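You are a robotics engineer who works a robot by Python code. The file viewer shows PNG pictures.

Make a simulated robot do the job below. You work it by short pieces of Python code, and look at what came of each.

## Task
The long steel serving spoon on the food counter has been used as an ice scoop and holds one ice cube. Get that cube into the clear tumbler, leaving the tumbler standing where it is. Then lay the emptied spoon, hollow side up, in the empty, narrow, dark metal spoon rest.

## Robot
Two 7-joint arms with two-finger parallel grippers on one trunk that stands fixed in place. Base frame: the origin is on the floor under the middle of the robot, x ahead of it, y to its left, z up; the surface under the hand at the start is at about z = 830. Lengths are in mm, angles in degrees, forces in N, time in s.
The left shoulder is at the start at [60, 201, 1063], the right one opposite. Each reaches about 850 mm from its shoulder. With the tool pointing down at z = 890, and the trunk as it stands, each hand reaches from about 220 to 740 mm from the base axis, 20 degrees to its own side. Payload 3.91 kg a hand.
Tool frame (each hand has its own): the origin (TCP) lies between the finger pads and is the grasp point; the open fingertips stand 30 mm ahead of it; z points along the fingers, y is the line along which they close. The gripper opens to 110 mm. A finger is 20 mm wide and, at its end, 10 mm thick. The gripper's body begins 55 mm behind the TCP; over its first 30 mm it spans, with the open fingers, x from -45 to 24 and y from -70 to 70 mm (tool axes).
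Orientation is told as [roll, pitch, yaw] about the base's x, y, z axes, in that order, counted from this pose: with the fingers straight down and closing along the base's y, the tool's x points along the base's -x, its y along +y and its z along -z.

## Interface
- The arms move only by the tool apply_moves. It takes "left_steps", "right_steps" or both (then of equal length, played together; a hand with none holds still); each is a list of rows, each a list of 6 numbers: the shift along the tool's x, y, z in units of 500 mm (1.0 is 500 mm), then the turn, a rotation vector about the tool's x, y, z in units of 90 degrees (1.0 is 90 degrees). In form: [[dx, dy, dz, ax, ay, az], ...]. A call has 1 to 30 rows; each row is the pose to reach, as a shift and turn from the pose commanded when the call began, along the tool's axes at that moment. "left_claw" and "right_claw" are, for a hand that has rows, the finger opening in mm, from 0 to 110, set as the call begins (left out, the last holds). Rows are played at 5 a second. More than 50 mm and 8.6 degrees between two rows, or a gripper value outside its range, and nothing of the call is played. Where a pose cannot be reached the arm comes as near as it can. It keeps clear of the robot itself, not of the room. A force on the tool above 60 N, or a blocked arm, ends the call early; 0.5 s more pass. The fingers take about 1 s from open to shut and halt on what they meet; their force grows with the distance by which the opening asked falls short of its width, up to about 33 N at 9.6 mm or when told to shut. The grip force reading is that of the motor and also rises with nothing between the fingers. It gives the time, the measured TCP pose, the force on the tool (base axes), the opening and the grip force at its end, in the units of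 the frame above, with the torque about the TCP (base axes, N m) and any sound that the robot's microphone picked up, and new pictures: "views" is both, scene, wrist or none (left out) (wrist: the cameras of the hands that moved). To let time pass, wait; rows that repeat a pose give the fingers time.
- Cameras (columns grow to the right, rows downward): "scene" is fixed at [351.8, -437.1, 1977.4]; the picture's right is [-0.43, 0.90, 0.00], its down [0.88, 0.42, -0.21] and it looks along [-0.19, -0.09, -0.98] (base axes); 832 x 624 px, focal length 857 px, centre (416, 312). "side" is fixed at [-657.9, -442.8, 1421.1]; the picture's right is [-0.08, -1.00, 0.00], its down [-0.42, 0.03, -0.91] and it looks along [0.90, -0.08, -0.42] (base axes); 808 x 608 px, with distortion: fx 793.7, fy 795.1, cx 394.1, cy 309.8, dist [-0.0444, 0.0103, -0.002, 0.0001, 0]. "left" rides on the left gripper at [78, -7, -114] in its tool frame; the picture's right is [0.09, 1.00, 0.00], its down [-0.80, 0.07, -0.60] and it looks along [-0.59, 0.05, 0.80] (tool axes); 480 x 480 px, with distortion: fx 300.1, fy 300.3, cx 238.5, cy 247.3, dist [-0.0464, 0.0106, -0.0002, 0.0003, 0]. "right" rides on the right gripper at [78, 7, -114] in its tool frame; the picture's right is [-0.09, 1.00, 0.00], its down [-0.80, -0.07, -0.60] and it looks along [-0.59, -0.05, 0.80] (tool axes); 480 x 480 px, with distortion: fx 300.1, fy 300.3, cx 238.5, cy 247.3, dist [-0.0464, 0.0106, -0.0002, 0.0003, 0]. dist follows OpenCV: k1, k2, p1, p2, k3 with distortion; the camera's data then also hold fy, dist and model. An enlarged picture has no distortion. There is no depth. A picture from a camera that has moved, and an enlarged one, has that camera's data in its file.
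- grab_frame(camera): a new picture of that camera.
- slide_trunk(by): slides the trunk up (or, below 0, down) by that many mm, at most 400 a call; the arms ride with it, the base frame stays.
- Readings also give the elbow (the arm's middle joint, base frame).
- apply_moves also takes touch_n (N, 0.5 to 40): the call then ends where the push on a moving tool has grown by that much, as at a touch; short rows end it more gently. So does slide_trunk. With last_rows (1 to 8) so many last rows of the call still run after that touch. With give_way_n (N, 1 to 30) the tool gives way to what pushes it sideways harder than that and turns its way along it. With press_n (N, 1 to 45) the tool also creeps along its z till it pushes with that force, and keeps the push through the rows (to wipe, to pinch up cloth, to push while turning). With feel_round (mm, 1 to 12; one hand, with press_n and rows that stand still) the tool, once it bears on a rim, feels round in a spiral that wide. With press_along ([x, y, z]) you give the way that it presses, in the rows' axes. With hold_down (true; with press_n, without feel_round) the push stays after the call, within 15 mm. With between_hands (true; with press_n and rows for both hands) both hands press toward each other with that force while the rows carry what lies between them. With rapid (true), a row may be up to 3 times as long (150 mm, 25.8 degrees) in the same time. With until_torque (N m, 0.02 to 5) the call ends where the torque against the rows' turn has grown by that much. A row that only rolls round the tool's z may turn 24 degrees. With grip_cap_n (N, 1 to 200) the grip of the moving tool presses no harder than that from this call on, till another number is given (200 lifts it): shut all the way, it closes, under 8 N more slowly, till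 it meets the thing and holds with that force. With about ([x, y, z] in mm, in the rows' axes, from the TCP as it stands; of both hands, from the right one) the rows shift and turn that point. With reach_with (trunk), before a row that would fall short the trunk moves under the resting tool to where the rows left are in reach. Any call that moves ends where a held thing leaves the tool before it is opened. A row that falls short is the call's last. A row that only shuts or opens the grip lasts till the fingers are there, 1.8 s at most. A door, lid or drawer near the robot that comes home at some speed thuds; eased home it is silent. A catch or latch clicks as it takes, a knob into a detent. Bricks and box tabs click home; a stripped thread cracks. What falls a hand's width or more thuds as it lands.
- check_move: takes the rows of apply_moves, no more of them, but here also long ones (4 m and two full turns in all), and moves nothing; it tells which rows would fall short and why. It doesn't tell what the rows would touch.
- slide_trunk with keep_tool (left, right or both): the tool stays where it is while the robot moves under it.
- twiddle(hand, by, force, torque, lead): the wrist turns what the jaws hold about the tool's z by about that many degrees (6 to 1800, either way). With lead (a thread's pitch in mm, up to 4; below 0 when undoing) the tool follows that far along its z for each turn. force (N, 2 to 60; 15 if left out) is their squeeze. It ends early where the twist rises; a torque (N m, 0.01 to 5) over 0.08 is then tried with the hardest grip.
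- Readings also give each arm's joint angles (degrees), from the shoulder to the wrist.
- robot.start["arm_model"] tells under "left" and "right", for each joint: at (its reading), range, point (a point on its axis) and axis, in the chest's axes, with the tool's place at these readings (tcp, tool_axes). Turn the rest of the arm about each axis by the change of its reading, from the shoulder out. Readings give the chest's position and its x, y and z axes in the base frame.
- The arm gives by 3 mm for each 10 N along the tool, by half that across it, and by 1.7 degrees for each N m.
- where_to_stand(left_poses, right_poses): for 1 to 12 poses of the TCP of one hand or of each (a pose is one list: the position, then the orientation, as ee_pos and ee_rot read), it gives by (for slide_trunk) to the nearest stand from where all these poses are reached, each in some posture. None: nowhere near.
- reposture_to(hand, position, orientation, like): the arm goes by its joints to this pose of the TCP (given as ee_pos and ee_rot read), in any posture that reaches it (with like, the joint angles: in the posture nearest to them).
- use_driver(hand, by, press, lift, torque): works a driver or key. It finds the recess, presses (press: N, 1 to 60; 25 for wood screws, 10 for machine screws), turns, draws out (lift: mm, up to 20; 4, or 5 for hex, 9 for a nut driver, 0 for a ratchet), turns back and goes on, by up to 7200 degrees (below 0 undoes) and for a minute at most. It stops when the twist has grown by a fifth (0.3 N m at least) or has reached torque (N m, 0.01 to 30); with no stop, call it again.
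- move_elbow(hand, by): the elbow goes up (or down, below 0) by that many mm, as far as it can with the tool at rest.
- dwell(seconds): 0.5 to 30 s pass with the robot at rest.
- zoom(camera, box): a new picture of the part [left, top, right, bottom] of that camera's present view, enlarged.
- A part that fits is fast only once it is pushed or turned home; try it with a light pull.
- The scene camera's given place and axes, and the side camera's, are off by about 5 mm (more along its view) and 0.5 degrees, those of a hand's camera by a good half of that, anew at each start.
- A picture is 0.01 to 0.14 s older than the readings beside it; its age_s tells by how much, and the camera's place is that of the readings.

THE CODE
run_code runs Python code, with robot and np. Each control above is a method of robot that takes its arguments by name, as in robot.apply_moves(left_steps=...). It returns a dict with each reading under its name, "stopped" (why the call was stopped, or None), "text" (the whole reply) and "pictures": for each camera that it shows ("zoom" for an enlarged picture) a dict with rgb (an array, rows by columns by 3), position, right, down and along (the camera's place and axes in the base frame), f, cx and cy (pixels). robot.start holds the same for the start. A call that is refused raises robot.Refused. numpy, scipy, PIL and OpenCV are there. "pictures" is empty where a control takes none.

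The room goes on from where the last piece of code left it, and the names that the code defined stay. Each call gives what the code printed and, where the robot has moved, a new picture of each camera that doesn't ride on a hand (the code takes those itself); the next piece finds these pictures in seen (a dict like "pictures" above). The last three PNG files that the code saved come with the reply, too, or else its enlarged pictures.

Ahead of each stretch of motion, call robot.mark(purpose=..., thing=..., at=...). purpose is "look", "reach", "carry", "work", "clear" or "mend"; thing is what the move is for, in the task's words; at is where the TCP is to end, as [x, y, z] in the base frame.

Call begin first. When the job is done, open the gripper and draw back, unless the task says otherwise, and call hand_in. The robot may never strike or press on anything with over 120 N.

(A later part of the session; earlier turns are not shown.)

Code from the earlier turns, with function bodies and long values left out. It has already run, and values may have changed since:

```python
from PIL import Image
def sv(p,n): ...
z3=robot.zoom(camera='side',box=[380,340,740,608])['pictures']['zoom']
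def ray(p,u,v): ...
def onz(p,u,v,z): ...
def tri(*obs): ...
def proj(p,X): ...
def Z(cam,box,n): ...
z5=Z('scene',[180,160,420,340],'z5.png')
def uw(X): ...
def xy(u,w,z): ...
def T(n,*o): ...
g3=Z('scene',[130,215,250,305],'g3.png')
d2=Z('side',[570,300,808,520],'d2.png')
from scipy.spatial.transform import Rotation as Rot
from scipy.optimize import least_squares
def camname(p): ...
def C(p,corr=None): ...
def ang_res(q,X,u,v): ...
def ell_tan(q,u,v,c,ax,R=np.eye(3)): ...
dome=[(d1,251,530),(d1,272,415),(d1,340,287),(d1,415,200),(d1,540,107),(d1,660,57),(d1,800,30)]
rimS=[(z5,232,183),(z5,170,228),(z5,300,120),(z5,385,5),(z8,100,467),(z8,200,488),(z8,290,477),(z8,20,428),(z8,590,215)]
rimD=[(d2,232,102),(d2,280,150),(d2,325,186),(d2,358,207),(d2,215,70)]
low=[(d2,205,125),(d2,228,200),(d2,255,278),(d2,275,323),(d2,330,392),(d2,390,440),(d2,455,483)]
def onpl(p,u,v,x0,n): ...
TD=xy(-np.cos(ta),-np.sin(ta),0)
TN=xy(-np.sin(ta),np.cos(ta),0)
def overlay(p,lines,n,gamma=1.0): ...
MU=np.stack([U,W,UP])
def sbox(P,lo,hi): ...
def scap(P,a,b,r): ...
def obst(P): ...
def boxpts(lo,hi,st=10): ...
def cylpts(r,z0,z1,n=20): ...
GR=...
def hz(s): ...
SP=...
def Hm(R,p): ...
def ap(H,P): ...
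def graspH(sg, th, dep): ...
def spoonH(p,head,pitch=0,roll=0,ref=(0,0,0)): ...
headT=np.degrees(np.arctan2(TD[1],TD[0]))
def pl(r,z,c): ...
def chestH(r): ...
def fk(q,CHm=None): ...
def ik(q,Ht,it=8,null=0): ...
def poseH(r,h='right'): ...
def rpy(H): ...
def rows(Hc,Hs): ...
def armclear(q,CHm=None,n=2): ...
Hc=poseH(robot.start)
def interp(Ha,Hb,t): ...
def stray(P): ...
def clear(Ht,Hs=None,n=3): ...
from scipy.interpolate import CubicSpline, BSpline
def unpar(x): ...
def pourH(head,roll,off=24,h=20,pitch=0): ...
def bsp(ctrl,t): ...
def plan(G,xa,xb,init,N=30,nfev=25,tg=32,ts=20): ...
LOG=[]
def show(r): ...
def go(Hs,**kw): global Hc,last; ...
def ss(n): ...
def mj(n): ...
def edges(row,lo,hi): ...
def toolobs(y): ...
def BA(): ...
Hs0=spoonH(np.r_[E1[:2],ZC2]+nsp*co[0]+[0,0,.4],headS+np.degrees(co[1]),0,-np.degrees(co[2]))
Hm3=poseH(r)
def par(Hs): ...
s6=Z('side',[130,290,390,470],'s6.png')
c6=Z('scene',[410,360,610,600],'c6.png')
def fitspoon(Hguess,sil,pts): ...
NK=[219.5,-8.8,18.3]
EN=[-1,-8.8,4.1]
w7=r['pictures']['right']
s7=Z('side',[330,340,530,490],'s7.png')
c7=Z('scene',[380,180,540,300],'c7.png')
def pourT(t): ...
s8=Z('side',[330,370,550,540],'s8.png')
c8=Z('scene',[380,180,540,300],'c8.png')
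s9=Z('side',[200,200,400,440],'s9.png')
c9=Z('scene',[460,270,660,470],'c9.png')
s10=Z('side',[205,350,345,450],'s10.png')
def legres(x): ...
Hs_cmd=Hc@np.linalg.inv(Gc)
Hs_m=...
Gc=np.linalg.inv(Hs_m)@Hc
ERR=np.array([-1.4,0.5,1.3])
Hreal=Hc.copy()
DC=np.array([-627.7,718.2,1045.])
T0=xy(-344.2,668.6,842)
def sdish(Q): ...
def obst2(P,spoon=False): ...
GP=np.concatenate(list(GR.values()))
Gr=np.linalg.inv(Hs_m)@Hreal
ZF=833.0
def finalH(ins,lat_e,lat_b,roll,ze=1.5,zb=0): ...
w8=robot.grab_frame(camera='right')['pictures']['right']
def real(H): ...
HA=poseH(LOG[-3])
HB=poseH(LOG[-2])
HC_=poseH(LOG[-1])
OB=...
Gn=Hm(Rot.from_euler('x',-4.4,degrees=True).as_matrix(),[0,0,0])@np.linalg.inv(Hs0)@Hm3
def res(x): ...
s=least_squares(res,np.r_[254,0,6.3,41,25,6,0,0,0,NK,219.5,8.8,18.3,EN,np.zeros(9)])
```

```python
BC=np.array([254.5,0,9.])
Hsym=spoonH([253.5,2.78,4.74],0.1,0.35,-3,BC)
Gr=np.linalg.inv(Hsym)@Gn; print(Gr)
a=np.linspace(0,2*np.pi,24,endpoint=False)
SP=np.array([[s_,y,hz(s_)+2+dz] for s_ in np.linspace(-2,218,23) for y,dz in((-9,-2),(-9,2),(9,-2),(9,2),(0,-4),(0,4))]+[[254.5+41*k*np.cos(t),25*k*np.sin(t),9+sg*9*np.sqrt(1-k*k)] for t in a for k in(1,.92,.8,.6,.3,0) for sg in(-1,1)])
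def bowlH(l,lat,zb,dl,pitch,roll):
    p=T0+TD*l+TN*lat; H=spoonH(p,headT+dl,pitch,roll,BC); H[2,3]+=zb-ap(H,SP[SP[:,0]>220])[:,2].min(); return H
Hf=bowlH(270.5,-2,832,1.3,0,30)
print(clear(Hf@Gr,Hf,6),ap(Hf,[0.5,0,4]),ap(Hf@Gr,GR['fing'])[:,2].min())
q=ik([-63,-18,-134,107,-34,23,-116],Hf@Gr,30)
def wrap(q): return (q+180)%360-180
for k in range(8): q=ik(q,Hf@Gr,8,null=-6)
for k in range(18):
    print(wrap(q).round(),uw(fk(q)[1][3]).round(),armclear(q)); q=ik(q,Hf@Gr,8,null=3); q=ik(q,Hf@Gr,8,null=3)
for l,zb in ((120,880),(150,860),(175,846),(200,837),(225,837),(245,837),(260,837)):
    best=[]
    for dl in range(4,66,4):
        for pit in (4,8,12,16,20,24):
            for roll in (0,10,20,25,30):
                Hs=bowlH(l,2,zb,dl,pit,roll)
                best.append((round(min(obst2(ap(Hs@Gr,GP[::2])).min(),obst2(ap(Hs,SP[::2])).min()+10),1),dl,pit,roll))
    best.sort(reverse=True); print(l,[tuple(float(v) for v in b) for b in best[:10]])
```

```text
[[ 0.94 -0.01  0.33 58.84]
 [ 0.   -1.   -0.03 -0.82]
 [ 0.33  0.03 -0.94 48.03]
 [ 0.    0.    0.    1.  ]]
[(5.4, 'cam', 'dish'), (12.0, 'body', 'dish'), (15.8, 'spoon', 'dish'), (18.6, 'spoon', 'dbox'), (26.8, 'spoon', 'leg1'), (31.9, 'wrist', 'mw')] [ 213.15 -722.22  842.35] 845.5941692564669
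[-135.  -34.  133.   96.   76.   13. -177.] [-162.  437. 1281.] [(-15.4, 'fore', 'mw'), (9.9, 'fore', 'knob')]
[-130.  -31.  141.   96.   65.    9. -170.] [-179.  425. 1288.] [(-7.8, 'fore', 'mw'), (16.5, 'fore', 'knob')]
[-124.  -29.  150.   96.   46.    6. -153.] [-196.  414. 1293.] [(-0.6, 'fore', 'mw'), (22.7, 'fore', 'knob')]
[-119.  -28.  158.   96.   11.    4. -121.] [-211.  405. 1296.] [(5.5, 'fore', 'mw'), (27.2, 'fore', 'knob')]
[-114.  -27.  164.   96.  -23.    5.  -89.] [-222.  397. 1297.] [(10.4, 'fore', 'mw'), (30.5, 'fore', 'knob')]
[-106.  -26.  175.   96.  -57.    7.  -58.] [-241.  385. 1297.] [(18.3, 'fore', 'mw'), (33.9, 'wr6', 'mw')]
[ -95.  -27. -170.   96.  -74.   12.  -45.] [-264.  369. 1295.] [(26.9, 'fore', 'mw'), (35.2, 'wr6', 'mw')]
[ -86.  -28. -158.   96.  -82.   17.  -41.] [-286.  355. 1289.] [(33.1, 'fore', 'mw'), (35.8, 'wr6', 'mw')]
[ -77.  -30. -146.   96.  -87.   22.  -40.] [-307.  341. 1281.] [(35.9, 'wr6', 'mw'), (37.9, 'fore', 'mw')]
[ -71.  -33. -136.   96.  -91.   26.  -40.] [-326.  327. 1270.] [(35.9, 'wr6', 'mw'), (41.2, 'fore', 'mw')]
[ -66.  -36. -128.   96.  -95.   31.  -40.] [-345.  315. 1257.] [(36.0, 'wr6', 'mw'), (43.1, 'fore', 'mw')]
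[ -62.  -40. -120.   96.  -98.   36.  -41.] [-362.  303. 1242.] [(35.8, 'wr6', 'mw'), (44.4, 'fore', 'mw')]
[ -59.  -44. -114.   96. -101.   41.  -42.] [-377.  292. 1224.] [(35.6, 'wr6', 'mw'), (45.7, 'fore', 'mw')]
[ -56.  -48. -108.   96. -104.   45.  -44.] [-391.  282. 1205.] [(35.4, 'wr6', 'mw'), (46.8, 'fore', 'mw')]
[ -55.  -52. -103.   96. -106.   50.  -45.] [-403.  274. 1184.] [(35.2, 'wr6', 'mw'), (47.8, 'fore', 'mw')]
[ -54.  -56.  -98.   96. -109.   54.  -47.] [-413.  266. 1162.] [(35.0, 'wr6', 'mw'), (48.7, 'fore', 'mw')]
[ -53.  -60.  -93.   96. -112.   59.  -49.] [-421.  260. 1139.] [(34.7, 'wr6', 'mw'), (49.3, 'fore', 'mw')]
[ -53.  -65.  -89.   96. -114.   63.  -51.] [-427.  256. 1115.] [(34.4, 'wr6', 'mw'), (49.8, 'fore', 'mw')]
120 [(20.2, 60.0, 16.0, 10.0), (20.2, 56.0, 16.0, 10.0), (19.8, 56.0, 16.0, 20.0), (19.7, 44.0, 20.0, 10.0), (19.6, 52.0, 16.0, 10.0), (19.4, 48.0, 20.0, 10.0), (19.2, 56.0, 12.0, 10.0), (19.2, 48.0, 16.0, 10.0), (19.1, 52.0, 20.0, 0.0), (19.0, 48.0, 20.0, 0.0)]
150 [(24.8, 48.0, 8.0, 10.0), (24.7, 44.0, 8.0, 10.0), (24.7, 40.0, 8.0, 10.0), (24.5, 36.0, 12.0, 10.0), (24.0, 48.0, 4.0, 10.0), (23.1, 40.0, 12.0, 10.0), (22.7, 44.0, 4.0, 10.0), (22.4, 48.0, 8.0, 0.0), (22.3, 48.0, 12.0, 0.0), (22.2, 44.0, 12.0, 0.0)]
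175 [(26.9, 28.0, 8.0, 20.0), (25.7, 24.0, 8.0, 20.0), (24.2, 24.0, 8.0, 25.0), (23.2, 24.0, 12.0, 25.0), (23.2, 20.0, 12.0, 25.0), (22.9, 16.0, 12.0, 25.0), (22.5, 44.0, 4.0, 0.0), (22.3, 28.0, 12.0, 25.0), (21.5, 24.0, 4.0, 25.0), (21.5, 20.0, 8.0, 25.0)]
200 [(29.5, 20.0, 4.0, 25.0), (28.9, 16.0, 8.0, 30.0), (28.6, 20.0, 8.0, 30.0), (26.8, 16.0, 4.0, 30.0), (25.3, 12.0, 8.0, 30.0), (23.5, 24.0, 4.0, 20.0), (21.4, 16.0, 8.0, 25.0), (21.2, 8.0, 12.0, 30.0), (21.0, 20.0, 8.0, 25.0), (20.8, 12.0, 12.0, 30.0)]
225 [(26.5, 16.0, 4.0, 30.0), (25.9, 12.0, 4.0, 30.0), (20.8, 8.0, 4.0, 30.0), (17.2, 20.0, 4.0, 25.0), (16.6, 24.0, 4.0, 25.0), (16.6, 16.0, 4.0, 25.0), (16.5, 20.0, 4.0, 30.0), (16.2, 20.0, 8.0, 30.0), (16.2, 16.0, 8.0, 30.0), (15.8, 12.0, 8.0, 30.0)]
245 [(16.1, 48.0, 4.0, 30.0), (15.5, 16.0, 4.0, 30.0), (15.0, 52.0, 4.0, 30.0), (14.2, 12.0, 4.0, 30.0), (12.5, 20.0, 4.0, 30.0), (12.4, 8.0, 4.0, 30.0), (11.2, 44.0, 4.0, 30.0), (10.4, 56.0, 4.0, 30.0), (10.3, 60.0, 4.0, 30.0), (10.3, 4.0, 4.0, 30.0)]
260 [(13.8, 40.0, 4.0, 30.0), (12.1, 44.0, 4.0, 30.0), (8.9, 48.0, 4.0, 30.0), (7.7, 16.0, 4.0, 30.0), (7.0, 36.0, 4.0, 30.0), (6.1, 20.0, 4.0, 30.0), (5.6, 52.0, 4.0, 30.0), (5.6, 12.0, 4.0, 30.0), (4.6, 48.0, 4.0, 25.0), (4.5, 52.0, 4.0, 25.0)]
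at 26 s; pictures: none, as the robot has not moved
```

```python
def cmd(Hs): H=Hs@Gr; H[:3,3]-=ERR; return H
Hs_now=real(Hc)@np.linalg.inv(Gr); xa=par(Hs_now)
PA=bowlH(172,3,850,28,7,19); xb=par(PA); print(xa,xb)
init=[[-260,365,1005,-96,3,-22],[-310,440,1015,-92,12,0],[-330,510,975,-96,16,10],[-345,555,925,-106,11,15]]
PLA=plan(Gr,xa,xb,init,N=26,nfev=25,tg=36,ts=26)
q=np.array(LOG[-1]['right_joint angles'])
pathA=[cmd(unpar(x)) for x in bsp(PLA,ss(26))]
for H in pathA:
    Hs=real(H)@np.linalg.inv(Gr); q=ik(q,H); print(par(Hs).round(),clear(real(H),Hs,3),ap(Hs,SP)[:,2].min().round(),q.round(),armclear(q,n=1))
print(robot.check_move(right_steps=rows(Hc,pathA+[cmd(bowlH(*b)) for b in [(200,2,837,19,4,26),(230,0,837,12,2,32),(265,-2,837,4,1.5,35),(270,-2,832,2.5,-1,35)]]))['text'])
```

```text
[-220.58  325.25  970.99  -98.46    0.07  -42.05] [-342.41  577.42  904.15 -113.85    7.     19.  ]
[-221.  327.  972.  -98.   -0.  -41.] [(6.9, 'spoon', 'tumbler'), (37.9, 'wrist', 'mwh'), (46.1, 'cam', 'mwh')] 941.0 [ 29.  -2.  -3. 140. -50.  79. -85.] [(30.4, 'wr6', 'mwh')]
[-224.  330.  976.  -98.   -1.  -40.] [(13.6, 'spoon', 'tumbler'), (40.4, 'wrist', 'mwh'), (48.3, 'cam', 'mwh')] 948.0 [ 29.  -4.  -2. 140. -51.  79. -85.] [(33.2, 'wr6', 'mwh')]
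[-228.  336.  980.  -97.   -3.  -37.] [(22.6, 'spoon', 'tumbler'), (43.4, 'wrist', 'mwh'), (52.2, 'cam', 'mwh')] 951.0 [ 29.  -7.  -3. 140. -52.  78. -86.] [(37.5, 'wr6', 'mwh')]
[-232.  343.  985.  -96.   -4.  -34.] [(31.8, 'spoon', 'tumbler'), (48.2, 'wrist', 'mwh'), (54.1, 'body', 'mwh')] 955.0 [ 30. -10.  -3. 140. -54.  77. -88.] [(41.1, 'wr6', 'mwh')]
[-239.  353.  990.  -95.   -4.  -30.] [(39.5, 'spoon', 'tumbler'), (53.2, 'body', 'mwh'), (53.9, 'wrist', 'mwh')] 958.0 [ 30. -15.  -4. 140. -56.  74. -91.] [(48.6, 'wr6', 'mwh')]
[-245.  363.  993.  -93.   -4.  -25.] [(44.8, 'spoon', 'tumbler'), (53.7, 'body', 'mwh'), (57.9, 'wrist', 'mwh')] 962.0 [ 31. -19.  -7. 140. -57.  71. -96.] [(56.8, 'wr6', 'mwh')]
[-253.  376.  995.  -92.   -2.  -20.] [(47.7, 'spoon', 'tumbler'), (56.9, 'body', 'mwh'), (59.9, 'spoon', 'dish')] 965.0 [  31.  -22.  -11.  138.  -56.   66. -103.] [(68.7, 'wr6', 'mwh')]
[-261.  389.  995.  -90.   -0.  -14.] [(48.8, 'spoon', 'dish'), (50.8, 'spoon', 'tumbler'), (64.2, 'body', 'knob')] 967.0 [  31.  -25.  -17.  136.  -54.   60. -112.] [(79.8, 'wr6', 'mwh')]
[-270.  404.  994.  -88.    3.   -8.] [(40.7, 'spoon', 'dish'), (51.4, 'spoon', 'tumbler'), (53.1, 'body', 'knob')] 956.0 [  29.  -26.  -25.  132.  -50.   55. -122.] [(83.6, 'wr6', 'mwh')]
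[-279.  420.  992.  -86.    6.   -2.] [(35.2, 'spoon', 'dish'), (40.3, 'body', 'knob'), (50.9, 'spoon', 'tumbler')] 943.0 [  26.  -25.  -34.  128.  -43.   52. -133.] [(98.9, 'wr6', 'mwh')]
[-288.  438.  990.  -85.    9.    4.] [(31.6, 'spoon', 'dish'), (33.7, 'body', 'knob'), (46.8, 'fing', 'tumbler')] 930.0 [  20.  -24.  -44.  122.  -34.   50. -144.] [(89.2, 'wr6', 'mw')]
[-297.  456.  989.  -83.   11.   10.] [(28.4, 'spoon', 'dish'), (36.8, 'body', 'knob'), (42.0, 'fing', 'tumbler')] 920.0 [  13.  -23.  -55.  117.  -25.   49. -154.] [(80.1, 'wr6', 'mw')]
[-306.  473.  986.  -82.   13.   16.] [(26.3, 'spoon', 'dish'), (38.9, 'fing', 'tumbler'), (39.3, 'body', 'knob')] 910.0 [   4.  -23.  -67.  113.  -18.   50. -161.] [(83.5, 'wr6', 'mw')]
[-314.  488.  982.  -82.   15.   20.] [(25.3, 'spoon', 'dish'), (37.1, 'fing', 'tumbler'), (42.2, 'body', 'knob')] 901.0 [  -5.  -24.  -77.  109.  -14.   50. -165.] [(91.0, 'wr6', 'mw')]
[-320.  500.  977.  -81.   15.   22.] [(25.4, 'spoon', 'dish'), (36.7, 'fing', 'tumbler'), (43.3, 'body', 'mw')] 893.0 [ -12.  -25.  -84.  106.  -13.   51. -166.] [(96.7, 'wr6', 'mw')]
[-325.  508.  970.  -82.   16.   23.] [(26.4, 'spoon', 'dish'), (35.8, 'fing', 'tumbler'), (37.9, 'spoon', 'tumbler')] 884.0 [ -17.  -25.  -89.  104.  -13.   51. -166.] [(97.1, 'wr6', 'mw')]
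[-329.  512.  961.  -83.   16.   21.] [(28.4, 'spoon', 'dish'), (30.8, 'spoon', 'tumbler'), (33.6, 'fing', 'tumbler')] 875.0 [ -21.  -24.  -93.  104.  -15.   49. -164.] [(91.7, 'wr6', 'mw')]
[-332.  514.  950.  -85.   15.   18.] [(25.3, 'spoon', 'tumbler'), (29.9, 'spoon', 'dish'), (32.5, 'fing', 'tumbler')] 866.0 [ -25.  -22.  -97.  104.  -16.   47. -162.] [(82.7, 'wr6', 'mw')]
[-334.  517.  940.  -88.   15.   15.] [(25.2, 'spoon', 'tumbler'), (29.9, 'spoon', 'dish'), (32.2, 'fing', 'tumbler')] 859.0 [ -29.  -21. -101.  105.  -18.   44. -158.] [(72.5, 'wr6', 'mw')]
[-336.  523.  930.  -91.   13.   13.] [(27.8, 'spoon', 'dish'), (31.3, 'spoon', 'tumbler'), (32.1, 'body', 'mw')] 854.0 [ -35.  -19. -106.  106.  -21.   41. -152.] [(62.4, 'wr6', 'mw')]
[-337.  532.  922.  -96.   12.   13.] [(24.1, 'spoon', 'dish'), (28.6, 'spoon', 'leg1'), (32.6, 'cam', 'dish')] 850.0 [ -40.  -19. -112.  106.  -23.   38. -145.] [(53.5, 'wr6', 'mw')]
[-339.  544.  915. -101.   11.   13.] [(20.0, 'spoon', 'dish'), (25.3, 'spoon', 'leg1'), (27.1, 'spoon', 'mw')] 849.0 [ -45.  -18. -116.  106.  -25.   35. -137.] [(46.0, 'wr6', 'mw')]
[-340.  556.  910. -106.    9.   15.] [(16.8, 'spoon', 'dish'), (19.5, 'spoon', 'mw'), (24.9, 'spoon', 'leg1')] 849.0 [ -50.  -18. -121.  106.  -28.   31. -129.] [(39.6, 'wr6', 'mw')]
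[-341.  567.  907. -110.    8.   17.] [(13.7, 'spoon', 'dish'), (19.4, 'spoon', 'mw'), (26.1, 'spoon', 'leg1')] 849.0 [ -54.  -18. -125.  107.  -30.   28. -122.] [(33.7, 'wr6', 'mw')]
[-342.  575.  905. -113.    7.   18.] [(12.1, 'spoon', 'dish'), (19.5, 'spoon', 'mw'), (27.2, 'spoon', 'leg1')] 850.0 [ -57.  -18. -128.  107.  -31.   25. -117.] [(28.8, 'wr6', 'mw')]
[-342.  577.  904. -114.    7.   19.] [(11.1, 'spoon', 'dish'), (19.6, 'spoon', 'mw'), (27.8, 'spoon', 'leg1')] 850.0 [ -59.  -18. -129.  107.  -32.   24. -115.] [(26.9, 'wr6', 'mw')]
every row is in reach
at 26 s; pictures: scene, side
```

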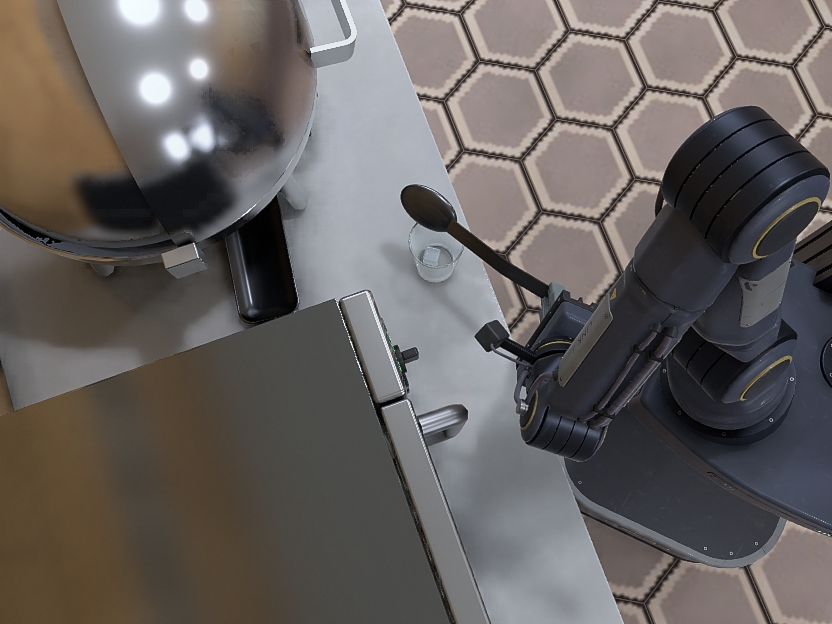

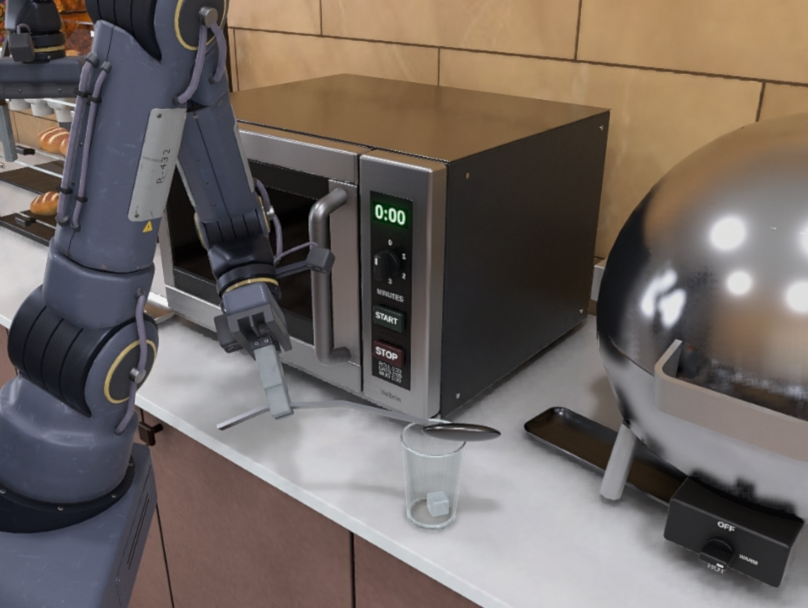

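```python
xb=np.array([-337,533,923,-96,12,13.])
PLA=np.array([xa,[-238,348,998,-96,-2,-32],[-280,420,1003,-90,5,-8],[-316,485,990,-85,15,8],[-333,514,948,-88,15,12],xb])
q=np.array(LOG[-1]['right_joint angles'])
pathA=[cmd(unpar(x)) for x in bsp(PLA,ss(22))]
for H in pathA:
    Hs=real(H)@np.linalg.inv(Gr); q=ik(q,H); print(par(Hs).round(),clear(real(H),Hs,3),ap(Hs,SP)[:,2].min().round(),q.round(),armclear(q,n=1))
print(max(np.degrees(Rot.from_matrix(a[:3,:3].T@b[:3,:3]).magnitude()) for a,b in zip([Hc]+pathA,pathA)))
```

```text
[-222.  326.  972.  -98.   -0.  -42.] [(6.2, 'spoon', 'tumbler'), (37.0, 'wrist', 'mwh'), (46.2, 'cam', 'mwh')] 940.0 [ 29.  -2.  -3. 140. -50.  79. -85.] [(29.9, 'wr6', 'mwh')]
[-224.  330.  976.  -98.   -0.  -40.] [(11.0, 'spoon', 'tumbler'), (37.2, 'wrist', 'mwh'), (48.9, 'cam', 'mwh')] 945.0 [ 30.  -4.  -3. 140. -50.  79. -87.] [(31.5, 'wr6', 'mwh')]
[-229.  336.  982.  -97.   -1.  -37.] [(17.7, 'spoon', 'tumbler'), (36.9, 'wrist', 'mwh'), (53.2, 'body', 'mwh')] 951.0 [ 30.  -7.  -3. 139. -51.  78. -89.] [(31.4, 'wr6', 'mwh')]
[-235.  345.  988.  -96.   -1.  -34.] [(24.5, 'spoon', 'tumbler'), (40.0, 'wrist', 'mwh'), (50.3, 'body', 'mwh')] 957.0 [ 31. -11.  -5. 138. -52.  77. -93.] [(33.8, 'wr6', 'mwh')]
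[-242.  357.  993.  -95.   -0.  -30.] [(31.2, 'spoon', 'tumbler'), (42.5, 'wrist', 'mwh'), (48.5, 'body', 'mwh')] 962.0 [ 31. -15.  -7. 137. -53.  74. -98.] [(40.0, 'wr6', 'mwh')]
[-251.  371.  997.  -94.    1.  -25.] [(37.7, 'spoon', 'tumbler'), (45.2, 'wrist', 'mwh'), (50.3, 'body', 'mwh')] 963.0 [  32.  -18.  -10.  135.  -53.   70. -104.] [(51.9, 'wr6', 'mwh')]
[-261.  387.  999.  -93.    2.  -19.] [(45.7, 'spoon', 'tumbler'), (51.1, 'wrist', 'mwh'), (52.9, 'spoon', 'dish')] 962.0 [  33.  -20.  -14.  133.  -51.   65. -111.] [(61.2, 'wr6', 'mwh')]
[-271.  404. 1000.  -91.    4.  -14.] [(38.9, 'spoon', 'dish'), (45.2, 'body', 'knob'), (53.5, 'spoon', 'tumbler')] 957.0 [  32.  -21.  -20.  129.  -48.   60. -119.] [(64.2, 'wr6', 'mwh')]
[-280.  421.  999.  -90.    6.   -9.] [(27.9, 'spoon', 'dish'), (31.7, 'body', 'knob'), (45.9, 'spoon', 'leg1')] 950.0 [  31.  -21.  -26.  126.  -44.   56. -128.] [(77.6, 'wr6', 'mwh')]
[-289.  437.  998.  -89.    8.   -4.] [(20.1, 'spoon', 'dish'), (22.8, 'body', 'knob'), (37.4, 'spoon', 'leg1')] 942.0 [  29.  -19.  -33.  122.  -38.   53. -136.] [(73.6, 'wr6', 'mw')]
[-297.  451.  995.  -88.   10.   -1.] [(15.7, 'spoon', 'dish'), (24.1, 'body', 'knob'), (33.5, 'spoon', 'leg1')] 932.0 [  26.  -17.  -40.  118.  -31.   51. -144.] [(60.6, 'wr6', 'mw')]
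[-305.  464.  991.  -87.   11.    3.] [(13.6, 'spoon', 'dish'), (25.8, 'body', 'knob'), (28.7, 'body', 'mw')] 922.0 [  23.  -14.  -47.  115.  -23.   50. -152.] [(49.5, 'wr6', 'mw')]
[-311.  476.  985.  -87.   13.    5.] [(13.7, 'spoon', 'dish'), (25.6, 'body', 'knob'), (29.2, 'body', 'mw')] 911.0 [  19.  -11.  -54.  112.  -15.   49. -160.] [(46.2, 'wr6', 'mw')]
[-317.  487.  978.  -87.   14.    7.] [(15.2, 'spoon', 'dish'), (28.6, 'body', 'knob'), (28.8, 'body', 'mw')] 900.0 [  16.   -6.  -62.  109.   -6.   48. -168.] [(50.3, 'wr6', 'mw')]
[-322.  496.  969.  -87.   14.    9.] [(17.5, 'spoon', 'dish'), (27.8, 'fing', 'tumbler'), (28.0, 'body', 'mw')] 889.0 [  14.   -0.  -69.  108.    6.   47. -178.] [(55.4, 'wr6', 'mw')]
[-327.  505.  960.  -88.   14.   10.] [(19.7, 'spoon', 'dish'), (26.4, 'body', 'mw'), (26.7, 'fing', 'tumbler')] 880.0 [  17.    7.  -72.  106.   19.   48. -188.] [(55.0, 'wr6', 'mw')]
[-330.  512.  950.  -89.   14.   11.] [(21.4, 'spoon', 'dish'), (26.5, 'body', 'mw'), (26.8, 'spoon', 'tumbler')] 871.0 [  22.   11.  -70.  106.   26.   47. -192.] [(54.7, 'wr6', 'mw')]
[-333.  519.  942.  -91.   14.   12.] [(22.4, 'spoon', 'dish'), (28.3, 'body', 'mw'), (29.2, 'spoon', 'tumbler')] 864.0 [  25.   13.  -68.  106.   31.   47. -194.] [(53.7, 'fore', 'mw')]
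[-335.  525.  934.  -93.   13.   12.] [(22.9, 'spoon', 'dish'), (30.5, 'body', 'mw'), (31.9, 'spoon', 'leg1')] 858.0 [  27.   15.  -67.  106.   34.   45. -195.] [(49.8, 'fore', 'mw')]
[-336.  529.  928.  -94.   13.   13.] [(23.2, 'spoon', 'dish'), (31.2, 'spoon', 'leg1'), (31.9, 'body', 'mw')] 855.0 [  28.   16.  -66.  106.   36.   44. -195.] [(46.6, 'fore', 'mw')]
[-337.  532.  924.  -96.   12.   13.] [(23.2, 'spoon', 'dish'), (30.3, 'spoon', 'leg1'), (32.6, 'body', 'mw')] 852.0 [  29.   17.  -65.  106.   37.   43. -194.] [(44.5, 'fore', 'mw')]
[-337.  533.  923.  -96.   12.   13.] [(23.3, 'spoon', 'dish'), (30.0, 'spoon', 'leg1'), (32.6, 'cam', 'dish')] 852.0 [  29.   17.  -65.  106.   38.   43. -194.] [(43.8, 'fore', 'mw')]
5.7510560979919685
at 26 s; pictures: none, as the robot has not moved
```

```python
def simA(PLA,n=22,step=1):
    q=np.array(LOG[-1]['right_joint angles'])
    P=[cmd(unpar(x)) for x in bsp(PLA,ss(n))]
    for i,H in enumerate(P):
        Hs=real(H)@np.linalg.inv(Gr); q=ik(q,H)
        if i%step==step-1: print(par(Hs).round(),clear(real(H),Hs,3),ap(Hs,SP)[:,2].min().round(),q.round(),armclear(q,n=1))
    print(max(np.degrees(Rot.from_matrix(a[:3,:3].T@b[:3,:3]).magnitude()) for a,b in zip([Hc]+P,P)))
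    return P
xb=np.array([-337,533,928,-96,13,17.])
PLA=np.array([xa,[-238,348,1000,-96,-5,-30],[-272,410,998,-89,3,-3],[-315,490,988,-81,15.5,24],[-332,512,953,-85,16.5,19],xb])
pathA=simA(PLA,24)
```

```text
[-221.  326.  972.  -98.   -0.  -41.] [(6.5, 'spoon', 'tumbler'), (37.6, 'wrist', 'mwh'), (46.2, 'cam', 'mwh')] 940.0 [ 29.  -2.  -3. 140. -50.  79. -85.] [(30.2, 'wr6', 'mwh')]
[-224.  329.  976.  -98.   -1.  -40.] [(12.0, 'spoon', 'tumbler'), (39.1, 'wrist', 'mwh'), (48.9, 'cam', 'mwh')] 946.0 [ 29.  -4.  -3. 140. -50.  79. -86.] [(32.7, 'wr6', 'mwh')]
[-227.  334.  981.  -97.   -1.  -37.] [(19.7, 'spoon', 'tumbler'), (41.0, 'wrist', 'mwh'), (53.5, 'cam', 'mwh')] 953.0 [ 29.  -7.  -3. 140. -51.  78. -87.] [(35.2, 'wr6', 'mwh')]
[-232.  342.  986.  -97.   -2.  -34.] [(27.5, 'spoon', 'tumbler'), (46.0, 'wrist', 'mwh'), (54.1, 'body', 'mwh')] 957.0 [ 30. -11.  -4. 140. -53.  77. -90.] [(39.5, 'wr6', 'mwh')]
[-238.  351.  991.  -96.   -2.  -30.] [(34.7, 'spoon', 'tumbler'), (51.6, 'wrist', 'mwh'), (53.3, 'body', 'mwh')] 961.0 [ 30. -15.  -5. 139. -54.  75. -93.] [(47.0, 'wr6', 'mwh')]
[-245.  362.  995.  -94.   -2.  -25.] [(40.5, 'spoon', 'tumbler'), (54.2, 'body', 'mwh'), (56.0, 'wrist', 'mwh')] 965.0 [ 31. -19.  -8. 139. -54.  71. -98.] [(56.6, 'wr6', 'mwh')]
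[-252.  374.  997.  -93.   -1.  -19.] [(44.8, 'spoon', 'tumbler'), (58.2, 'body', 'mwh'), (62.2, 'wrist', 'mwh')] 968.0 [  31.  -23.  -12.  137.  -54.   66. -105.] [(72.7, 'wr6', 'mwh')]
[-260.  388.  998.  -92.    0.  -13.] [(49.6, 'spoon', 'tumbler'), (50.3, 'spoon', 'dish'), (64.0, 'body', 'knob')] 967.0 [  31.  -26.  -17.  135.  -52.   61. -112.] [(83.3, 'wr6', 'mwh')]
[-268.  403.  997.  -90.    2.   -7.] [(39.7, 'spoon', 'dish'), (53.7, 'body', 'knob'), (54.1, 'spoon', 'tumbler')] 960.0 [  30.  -27.  -24.  132.  -49.   55. -121.] [(87.9, 'wr6', 'mwh')]
[-277.  419.  996.  -88.    5.   -1.] [(31.7, 'spoon', 'dish'), (42.6, 'body', 'knob'), (53.9, 'spoon', 'leg1')] 952.0 [  27.  -27.  -32.  129.  -43.   52. -130.] [(102.4, 'wr6', 'mwh')]
[-285.  434.  994.  -87.    7.    5.] [(26.1, 'spoon', 'dish'), (36.0, 'body', 'knob'), (48.5, 'spoon', 'leg1')] 942.0 [  22.  -27.  -41.  125.  -37.   49. -139.] [(100.8, 'wr6', 'mw')]
[-293.  449.  992.  -85.    9.   10.] [(23.0, 'spoon', 'dish'), (37.3, 'body', 'knob'), (45.9, 'fing', 'tumbler')] 931.0 [  16.  -26.  -50.  120.  -31.   48. -147.] [(89.7, 'wr6', 'mw')]
[-301.  462.  989.  -84.   11.   14.] [(21.7, 'spoon', 'dish'), (39.2, 'body', 'knob'), (41.5, 'fing', 'tumbler')] 921.0 [   9.  -26.  -59.  117.  -25.   48. -153.] [(86.4, 'wr6', 'mw')]
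[-308.  475.  985.  -84.   13.   17.] [(22.0, 'spoon', 'dish'), (37.2, 'fing', 'tumbler'), (40.2, 'body', 'knob')] 910.0 [   2.  -25.  -67.  113.  -21.   49. -158.] [(86.7, 'wr6', 'mw')]
[-314.  485.  979.  -83.   14.   19.] [(23.4, 'spoon', 'dish'), (33.1, 'fing', 'tumbler'), (41.4, 'body', 'knob')] 900.0 [  -5.  -25.  -75.  110.  -19.   50. -160.] [(88.2, 'wr6', 'mw')]
[-319.  494.  973.  -84.   15.   20.] [(25.0, 'spoon', 'dish'), (29.9, 'fing', 'tumbler'), (38.8, 'spoon', 'tumbler')] 891.0 [ -11.  -25.  -81.  108.  -18.   50. -161.] [(89.8, 'wr6', 'mw')]
[-324.  501.  966.  -84.   15.   20.] [(26.2, 'spoon', 'dish'), (28.6, 'fing', 'tumbler'), (33.8, 'spoon', 'tumbler')] 882.0 [ -15.  -25.  -86.  106.  -18.   49. -160.] [(89.3, 'wr6', 'mw')]
[-328.  508.  958.  -86.   16.   19.] [(26.4, 'spoon', 'dish'), (29.9, 'fing', 'tumbler'), (30.2, 'spoon', 'tumbler')] 874.0 [ -19.  -25.  -90.  105.  -18.   48. -159.] [(87.3, 'wr6', 'mw')]
[-331.  515.  951.  -88.   15.   19.] [(26.1, 'spoon', 'dish'), (29.4, 'spoon', 'tumbler'), (33.2, 'fing', 'tumbler')] 867.0 [ -23.  -24.  -93.  105.  -19.   46. -156.] [(84.0, 'wr6', 'mw')]
[-333.  520.  944.  -90.   15.   18.] [(25.2, 'spoon', 'dish'), (31.3, 'spoon', 'tumbler'), (34.5, 'cam', 'dish')] 862.0 [ -26.  -24.  -97.  105.  -20.   44. -154.] [(79.7, 'wr6', 'mw')]
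[-335.  525.  937.  -92.   14.   18.] [(24.3, 'spoon', 'dish'), (32.2, 'cam', 'dish'), (35.2, 'spoon', 'tumbler')] 858.0 [ -29.  -23. -100.  105.  -21.   42. -151.] [(75.2, 'wr6', 'mw')]
[-336.  529.  932.  -94.   14.   17.] [(23.3, 'spoon', 'dish'), (31.1, 'cam', 'dish'), (33.7, 'spoon', 'leg1')] 855.0 [ -31.  -23. -102.  106.  -21.   40. -148.] [(71.0, 'wr6', 'mw')]
[-337.  532.  929.  -96.   13.   17.] [(22.6, 'spoon', 'dish'), (30.6, 'cam', 'dish'), (32.1, 'spoon', 'leg1')] 853.0 [ -33.  -22. -104.  106.  -22.   39. -147.] [(68.1, 'wr6', 'mw')]
[-337.  533.  928.  -96.   13.   17.] [(22.3, 'spoon', 'dish'), (30.5, 'cam', 'dish'), (31.4, 'spoon', 'leg1')] 853.0 [ -33.  -22. -104.  106.  -22.   39. -146.] [(67.0, 'wr6', 'mw')]
6.546085900794163
at 26 s; pictures: none, as the robot has not moved
```

```python
pathA=[cmd(unpar(x)) for x in bsp(PLA,ss(28))]
robot.mark(purpose='carry',thing='emptied spoon, to the spoon rest',at=pathA[-1][:3,3].round().tolist())
r=go(pathA,views='wrist'); w11=r['pictures']['right']; sv(w11,'w11.png')
s11=Z('side',[400,300,720,540],'s11.png')
c11=Z('scene',[200,160,480,370],'c11.png')
```

```text
stopped None
time 31.6
right_ee_pos [131.1, -613.9, 947.3]
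right_ee_rot [-15.3, 5.6, 78.6]
right_ft_force [-0.5, 0.0, -0.7]
right_moment [0.11, -0.01, 0.03]
right_width 7.0
right_gripper_force 32.4
right_joint angles [-29.9, -25.8, -97.8, 106.3, -29.2, 40.4, -140.4]
right_elbow [-67.5, -374.1, 1324.2]
chest position [1.1, -0.8, 1062.7]
{"right joints allow a turn about the tool's z of": [340.0, -60.0]}
arm [(68.0, 'wr6', 'mw'), (84.0, 'fore', 'mw')]
err [-2.37  1.22  1.55] [-0.16 -0.17  0.16]
at 32 s; pictures: scene, side, w11.png, s11.png, c11.png
```

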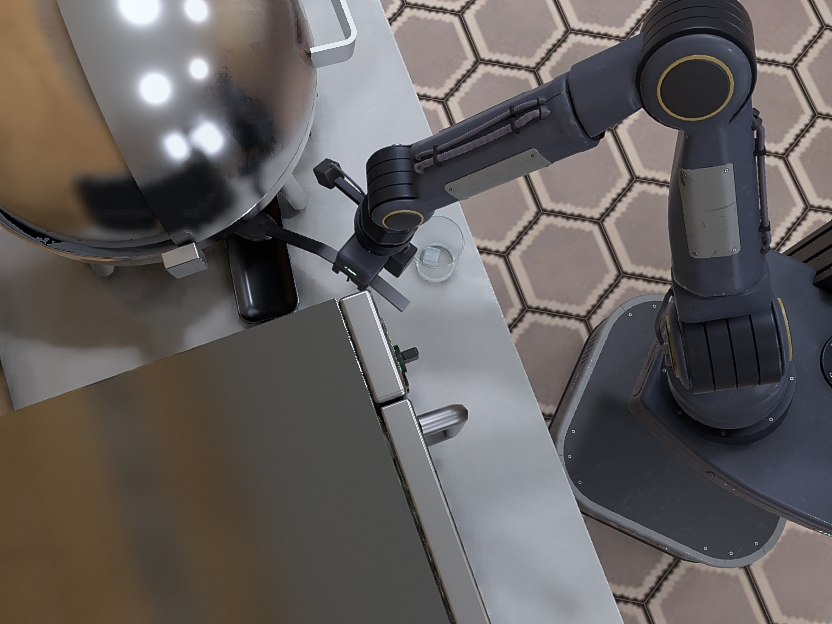

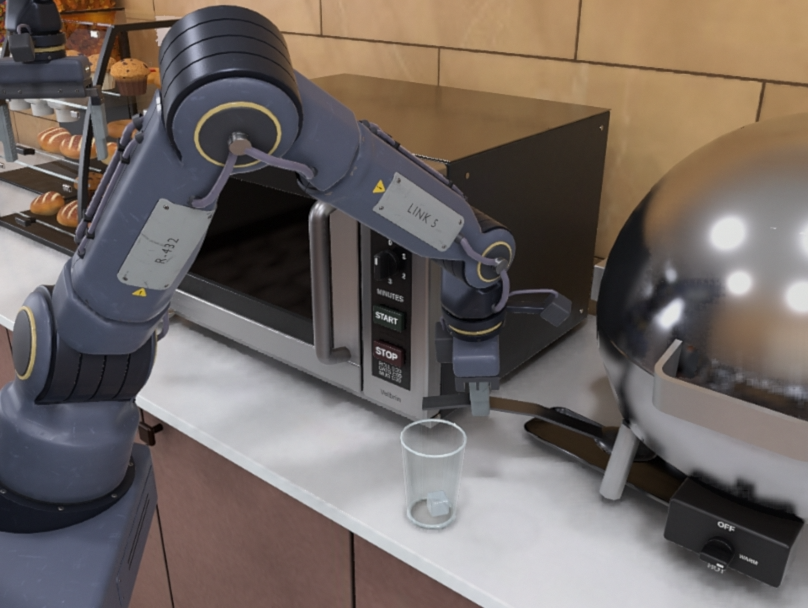

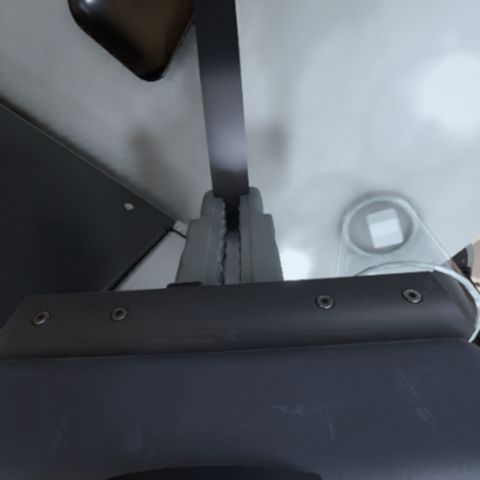

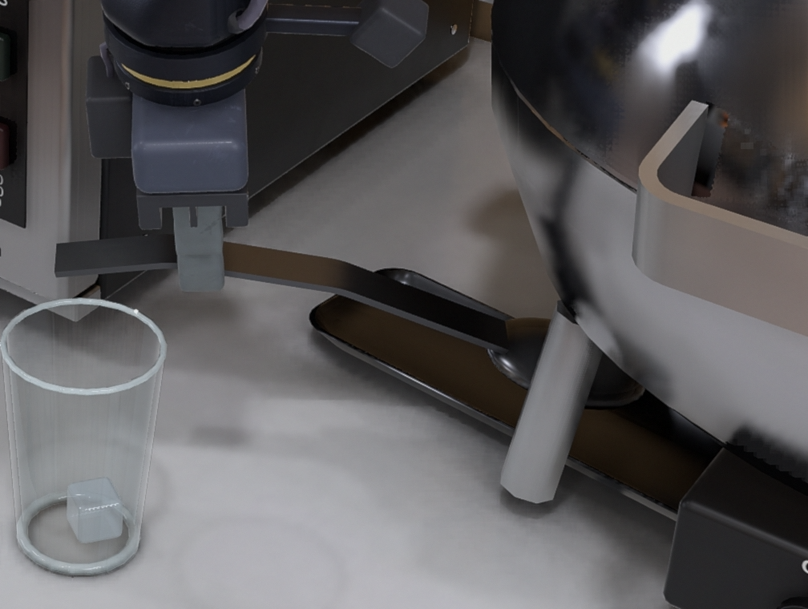

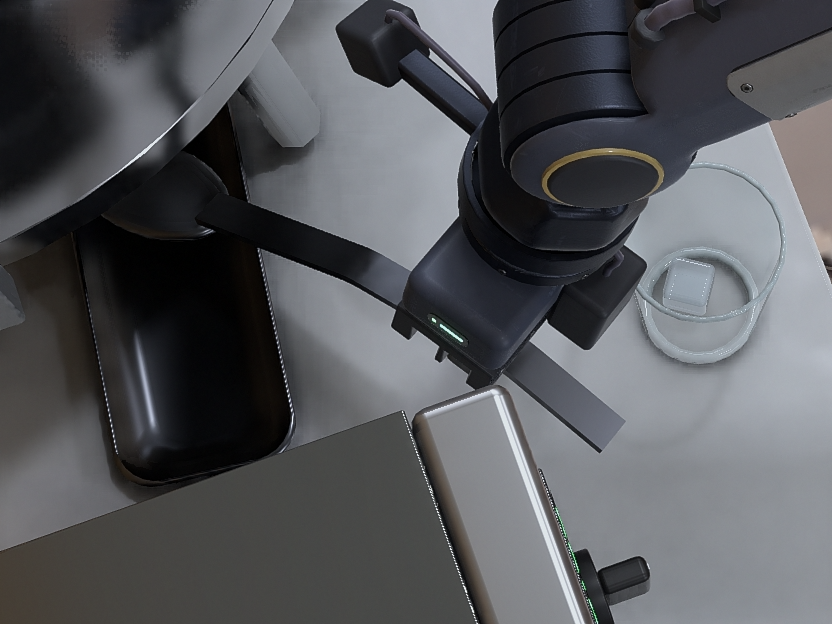

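```python
ERR=np.array([-2.1,1.0,1.5])
Hs_now=real(Hc)@np.linalg.inv(Gr)
print('neck',tri((C(s11),506,343),(C(c11),217,192)),ap(Hs_now,[219.8,-8.8,19.2]))
print('end',tri((C(s11),55,270),(C(c11),625,421)),ap(Hs_now,[-.5,-8.8,6]))
def traypts(L=330):
    out=[]
    for cx,cy,a0 in ((18,-23,180),(L-18,-23,270),(L-18,23,0),(18,23,90)):
        for t in np.radians(np.linspace(a0,a0+90,6)): out.append(T0+TD*(cx+18*np.cos(t))+TN*(cy+18*np.sin(t)))
    return out+[out[0]]
sp=[[p] for p in ap(Hs_now,SP[(SP[:,0]<219)&(SP[:,1]!=0)|(np.abs(SP[:,2]-9)<.1)])]
overlay(s11,sp+[traypts()],'o1.png',.6); overlay(c11,sp+[traypts()],'o2.png',.6); overlay(w11,[traypts(90)],'o3.png',.6)
keys=[par(Hs_now)]+[par(bowlH(*b)) for b in [(158,7,849,35,9.5,17),(180,1,845,24,6.5,22),(200,-2,837,17,4.5,28),(225,-3,837,11.5,2.5,33)]]
bc=ap(Hs_now,BC)-T0; print(bc@TD,bc@TN)
cs=CubicSpline([0,.27,.54,.78,1],keys)
q=np.array(LOG[-1]['right_joint angles'])
pathB=[cmd(unpar(x)) for x in cs(ss(16))]
for H in pathB:
    Hs=real(H)@np.linalg.inv(Gr); q=ik(q,H); P=ap(Hs,SP)
    print(par(Hs).round(),clear(real(H),Hs,4),'tray',stray(P).min().round(1),'ell',sdish(P@MU.T).min().round(),q.round(),armclear(q,n=1))
```

```text
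neck (array([ 119.3, -762.9,  882.6]), [0.3, 0.3]) [ 116.48 -763.5   881.91]
end (array([ 144.1, -547.9,  919.8]), [0.2, 0.2]) [ 143.05 -547.6   919.17]
132.2819272034036 -1.4802262395446617
[-337.  534.  927.  -96.   13.   17.] [(21.7, 'spoon', 'dish'), (30.4, 'cam', 'dish'), (30.7, 'spoon', 'leg1'), (37.9, 'spoon', 'mw')] tray 15.0 ell 22.0 [ -32.  -26. -100.  106.  -30.   40. -139.] [(64.8, 'wr6', 'mw')]
[-338.  538.  925.  -98.   12.   17.] [(20.4, 'spoon', 'dish'), (28.8, 'cam', 'dish'), (31.1, 'spoon', 'leg1'), (33.4, 'spoon', 'mw')] tray 13.4 ell 20.0 [ -34.  -25. -102.  106.  -30.   39. -137.] [(61.1, 'wr6', 'mw')]
[-339.  545.  922.  -99.   12.   16.] [(18.6, 'spoon', 'dish'), (27.0, 'cam', 'dish'), (27.2, 'spoon', 'mw'), (31.6, 'spoon', 'leg1')] tray 11.7 ell 18.0 [ -37.  -25. -104.  105.  -31.   38. -134.] [(55.8, 'wr6', 'mw')]
[-340.  552.  918. -102.   11.   16.] [(16.8, 'spoon', 'dish'), (21.3, 'spoon', 'mw'), (25.8, 'cam', 'dish'), (32.0, 'spoon', 'leg1')] tray 10.7 ell 16.0 [ -40.  -24. -108.  105.  -33.   36. -130.] [(49.7, 'wr6', 'mw')]
[-340.  560.  914. -105.   10.   17.] [(15.4, 'spoon', 'dish'), (19.5, 'spoon', 'mw'), (25.6, 'cam', 'dish'), (31.8, 'spoon', 'leg1')] tray 10.5 ell 13.0 [ -44.  -23. -111.  105.  -34.   34. -125.] [(43.5, 'wr6', 'mw')]
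[-341.  568.  909. -109.    9.   18.] [(13.9, 'spoon', 'dish'), (19.2, 'spoon', 'mw'), (26.8, 'cam', 'dish'), (30.1, 'body', 'tumbler')] tray 11.4 ell 10.0 [ -48.  -22. -115.  106.  -36.   31. -119.] [(36.9, 'wr6', 'mw')]
[-342.  576.  905. -113.    8.   19.] [(13.7, 'spoon', 'dish'), (19.5, 'spoon', 'mw'), (28.9, 'body', 'tumbler'), (29.3, 'spoon', 'leg1')] tray 13.5 ell 8.0 [ -52.  -21. -120.  106.  -38.   27. -112.] [(30.0, 'wr6', 'mw')]
[-344.  583.  900. -116.    7.   21.] [(13.7, 'spoon', 'dish'), (20.9, 'spoon', 'mw'), (26.9, 'spoon', 'leg1'), (30.3, 'wrist', 'mw')] tray 15.1 ell 6.0 [ -56.  -21. -125.  107.  -41.   23. -105.] [(24.3, 'wr6', 'mw')]
[-347.  589.  895. -120.    6.   23.] [(14.8, 'spoon', 'dish'), (23.9, 'spoon', 'mw'), (24.4, 'spoon', 'leg1'), (28.4, 'wrist', 'mw')] tray 12.1 ell 6.0 [ -61.  -20. -131.  108.  -44.   19.  -98.] [(20.3, 'wr6', 'mw')]
[-351.  595.  889. -122.    5.   26.] [(17.0, 'spoon', 'dish'), (22.2, 'spoon', 'leg1'), (28.3, 'spoon', 'mw'), (28.3, 'wrist', 'mw')] tray 10.0 ell 6.0 [ -66.  -20. -137.  108.  -48.   14.  -91.] [(19.4, 'wr6', 'mw')]
[-357.  600.  884. -125.    5.   28.] [(18.9, 'spoon', 'dish'), (21.1, 'spoon', 'leg1'), (29.2, 'wrist', 'mw'), (31.8, 'spoon', 'dbox')] tray 9.5 ell 5.0 [ -72.  -20. -145.  108.  -52.   10.  -83.] [(21.1, 'wr6', 'mw')]
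[-363.  604.  881. -126.    4.   30.] [(19.5, 'spoon', 'leg1'), (19.8, 'spoon', 'dish'), (28.3, 'spoon', 'dbox'), (30.7, 'wrist', 'mw')] tray 9.9 ell 4.0 [ -79.  -20. -154.  108.  -56.    6.  -76.] [(23.7, 'wr6', 'mw')]
[-368.  608.  878. -128.    3.   31.] [(18.7, 'spoon', 'leg1'), (19.6, 'spoon', 'dish'), (26.4, 'spoon', 'dbox'), (30.4, 'body', 'tumbler')] tray 10.4 ell 3.0 [ -87.  -19. -164.  108.  -59.    2.  -70.] [(24.6, 'wr6', 'mw')]
[-373.  610.  877. -129.    3.   32.] [(17.6, 'spoon', 'leg1'), (18.4, 'spoon', 'dish'), (24.1, 'spoon', 'dbox'), (30.3, 'body', 'tumbler')] tray 10.8 ell 1.0 [ -96.  -19. -174.  108.  -59.   -1.  -66.] [(25.6, 'wr6', 'mw')]
[-377.  612.  877. -130.    3.   33.] [(17.3, 'spoon', 'leg1'), (17.4, 'spoon', 'dish'), (23.0, 'spoon', 'dbox'), (30.5, 'body', 'tumbler')] tray 10.9 ell -1.0 [-100.  -20. -180.  108.  -58.   -3.  -66.] [(26.3, 'wr6', 'mw')]
[-378.  613.  877. -130.    3.   33.] [(17.1, 'spoon', 'dish'), (17.2, 'spoon', 'leg1'), (22.7, 'spoon', 'dbox'), (30.7, 'body', 'tumbler')] tray 10.9 ell -2.0 [-102.  -20. -182.  108.  -57.   -4.  -67.] [(26.5, 'wr6', 'mw')]
at 32 s; pictures: o1.png, o2.png, o3.png
```

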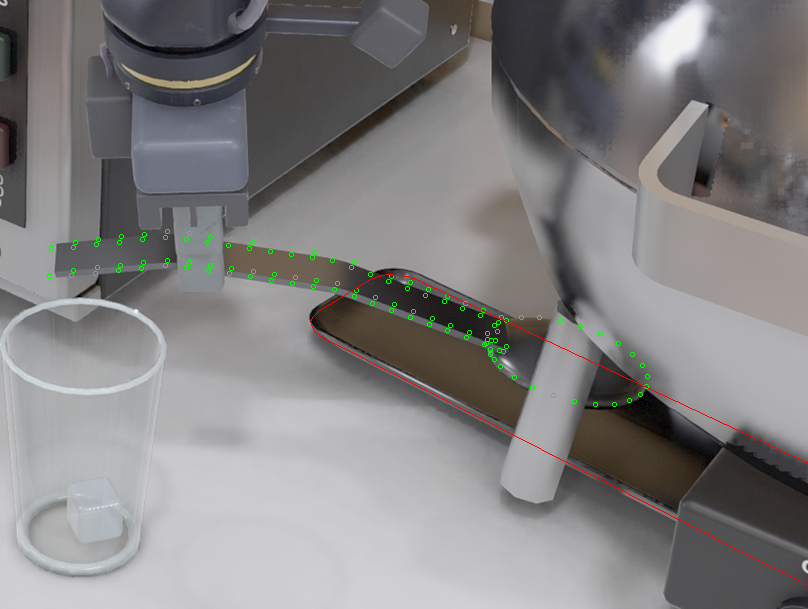

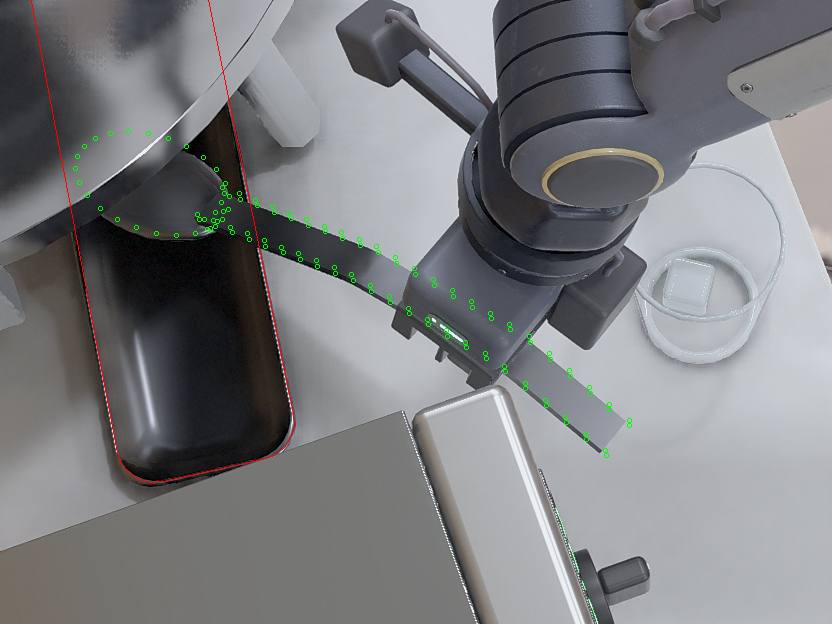

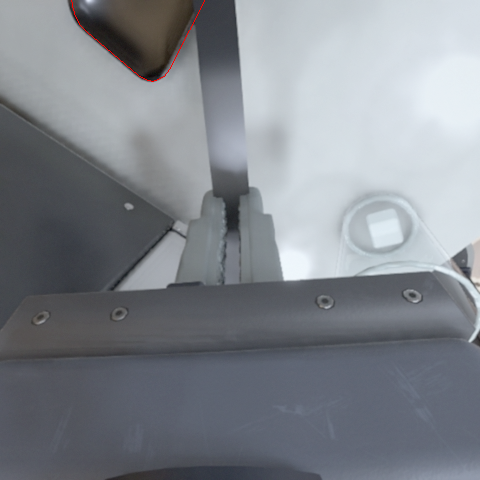

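```python
keys=[par(Hs_now)]+[par(bowlH(*b)) for b in [(158,3,847,35,9.5,18),(180,-1,841,24,7,22.5),(200,-3,836.5,16.5,4.5,28),(225,-4,836,10.5,2.8,32.5)]]
cs=CubicSpline([0,.27,.54,.78,1],keys)
tt=np.linspace(0,1,19)[1:]; tt=0.5*tt+0.5*ss(18)
pathB=[cmd(unpar(x)) for x in cs(tt)]
cl=[clear(real(H),real(H)@np.linalg.inv(Gr),1)[0] for H in pathB]; print(min(cl)); assert min(cl)[0]>12
print(robot.check_move(right_steps=rows(Hc,pathB))['text'])
robot.mark(purpose='carry',thing='emptied spoon, into the spoon rest',at=pathB[-1][:3,3].round().tolist())
r=go(pathB,touch_n=3,views='wrist'); w12=r['pictures']['right']
s12=Z('side',[440,300,760,540],'s12.png')
c12=Z('scene',[200,160,480,370],'c12.png')
Hs_now=poseH(r)@np.linalg.inv(Gr)
def spp(H): return [[p] for p in ap(H,SP[(SP[:,0]<219)&(SP[:,1]!=0)|(np.abs(SP[:,2]-9)<.1)])]
overlay(s12,spp(Hs_now)+[traypts()],'o1.png',.6); overlay(c12,spp(Hs_now)+[traypts()],'o2.png',.6); overlay(w12,[traypts(120)],'o3.png',.7)
```

```text
(16.4, 'spoon', 'dish')
every row is in reach
stopped None
time 36.5
right_ee_pos [162.4, -693.4, 892.6]
right_ee_rot [-32.3, 13.4, 37.9]
right_ft_force [-0.2, -0.1, -0.4]
right_moment [0.09, -0.08, 0.01]
right_width 7.0
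right_gripper_force 33.3
right_joint angles [-70.9, -23.4, -143.0, 107.6, -100.9, 10.9, -29.8]
right_elbow [16.9, -426.9, 1311.6]
chest position [1.4, -1.0, 1062.9]
{"right joints allow a turn about the tool's z of": [230.0, -140.0]}
arm [(35.6, 'wr6', 'mw'), (36.6, 'fore', 'mw')]
err [-1.48 -0.23  0.74] [-0.25 -0.23 -0.18]
at 37 s; pictures: scene, side, o1.png, o2.png, o3.png
```

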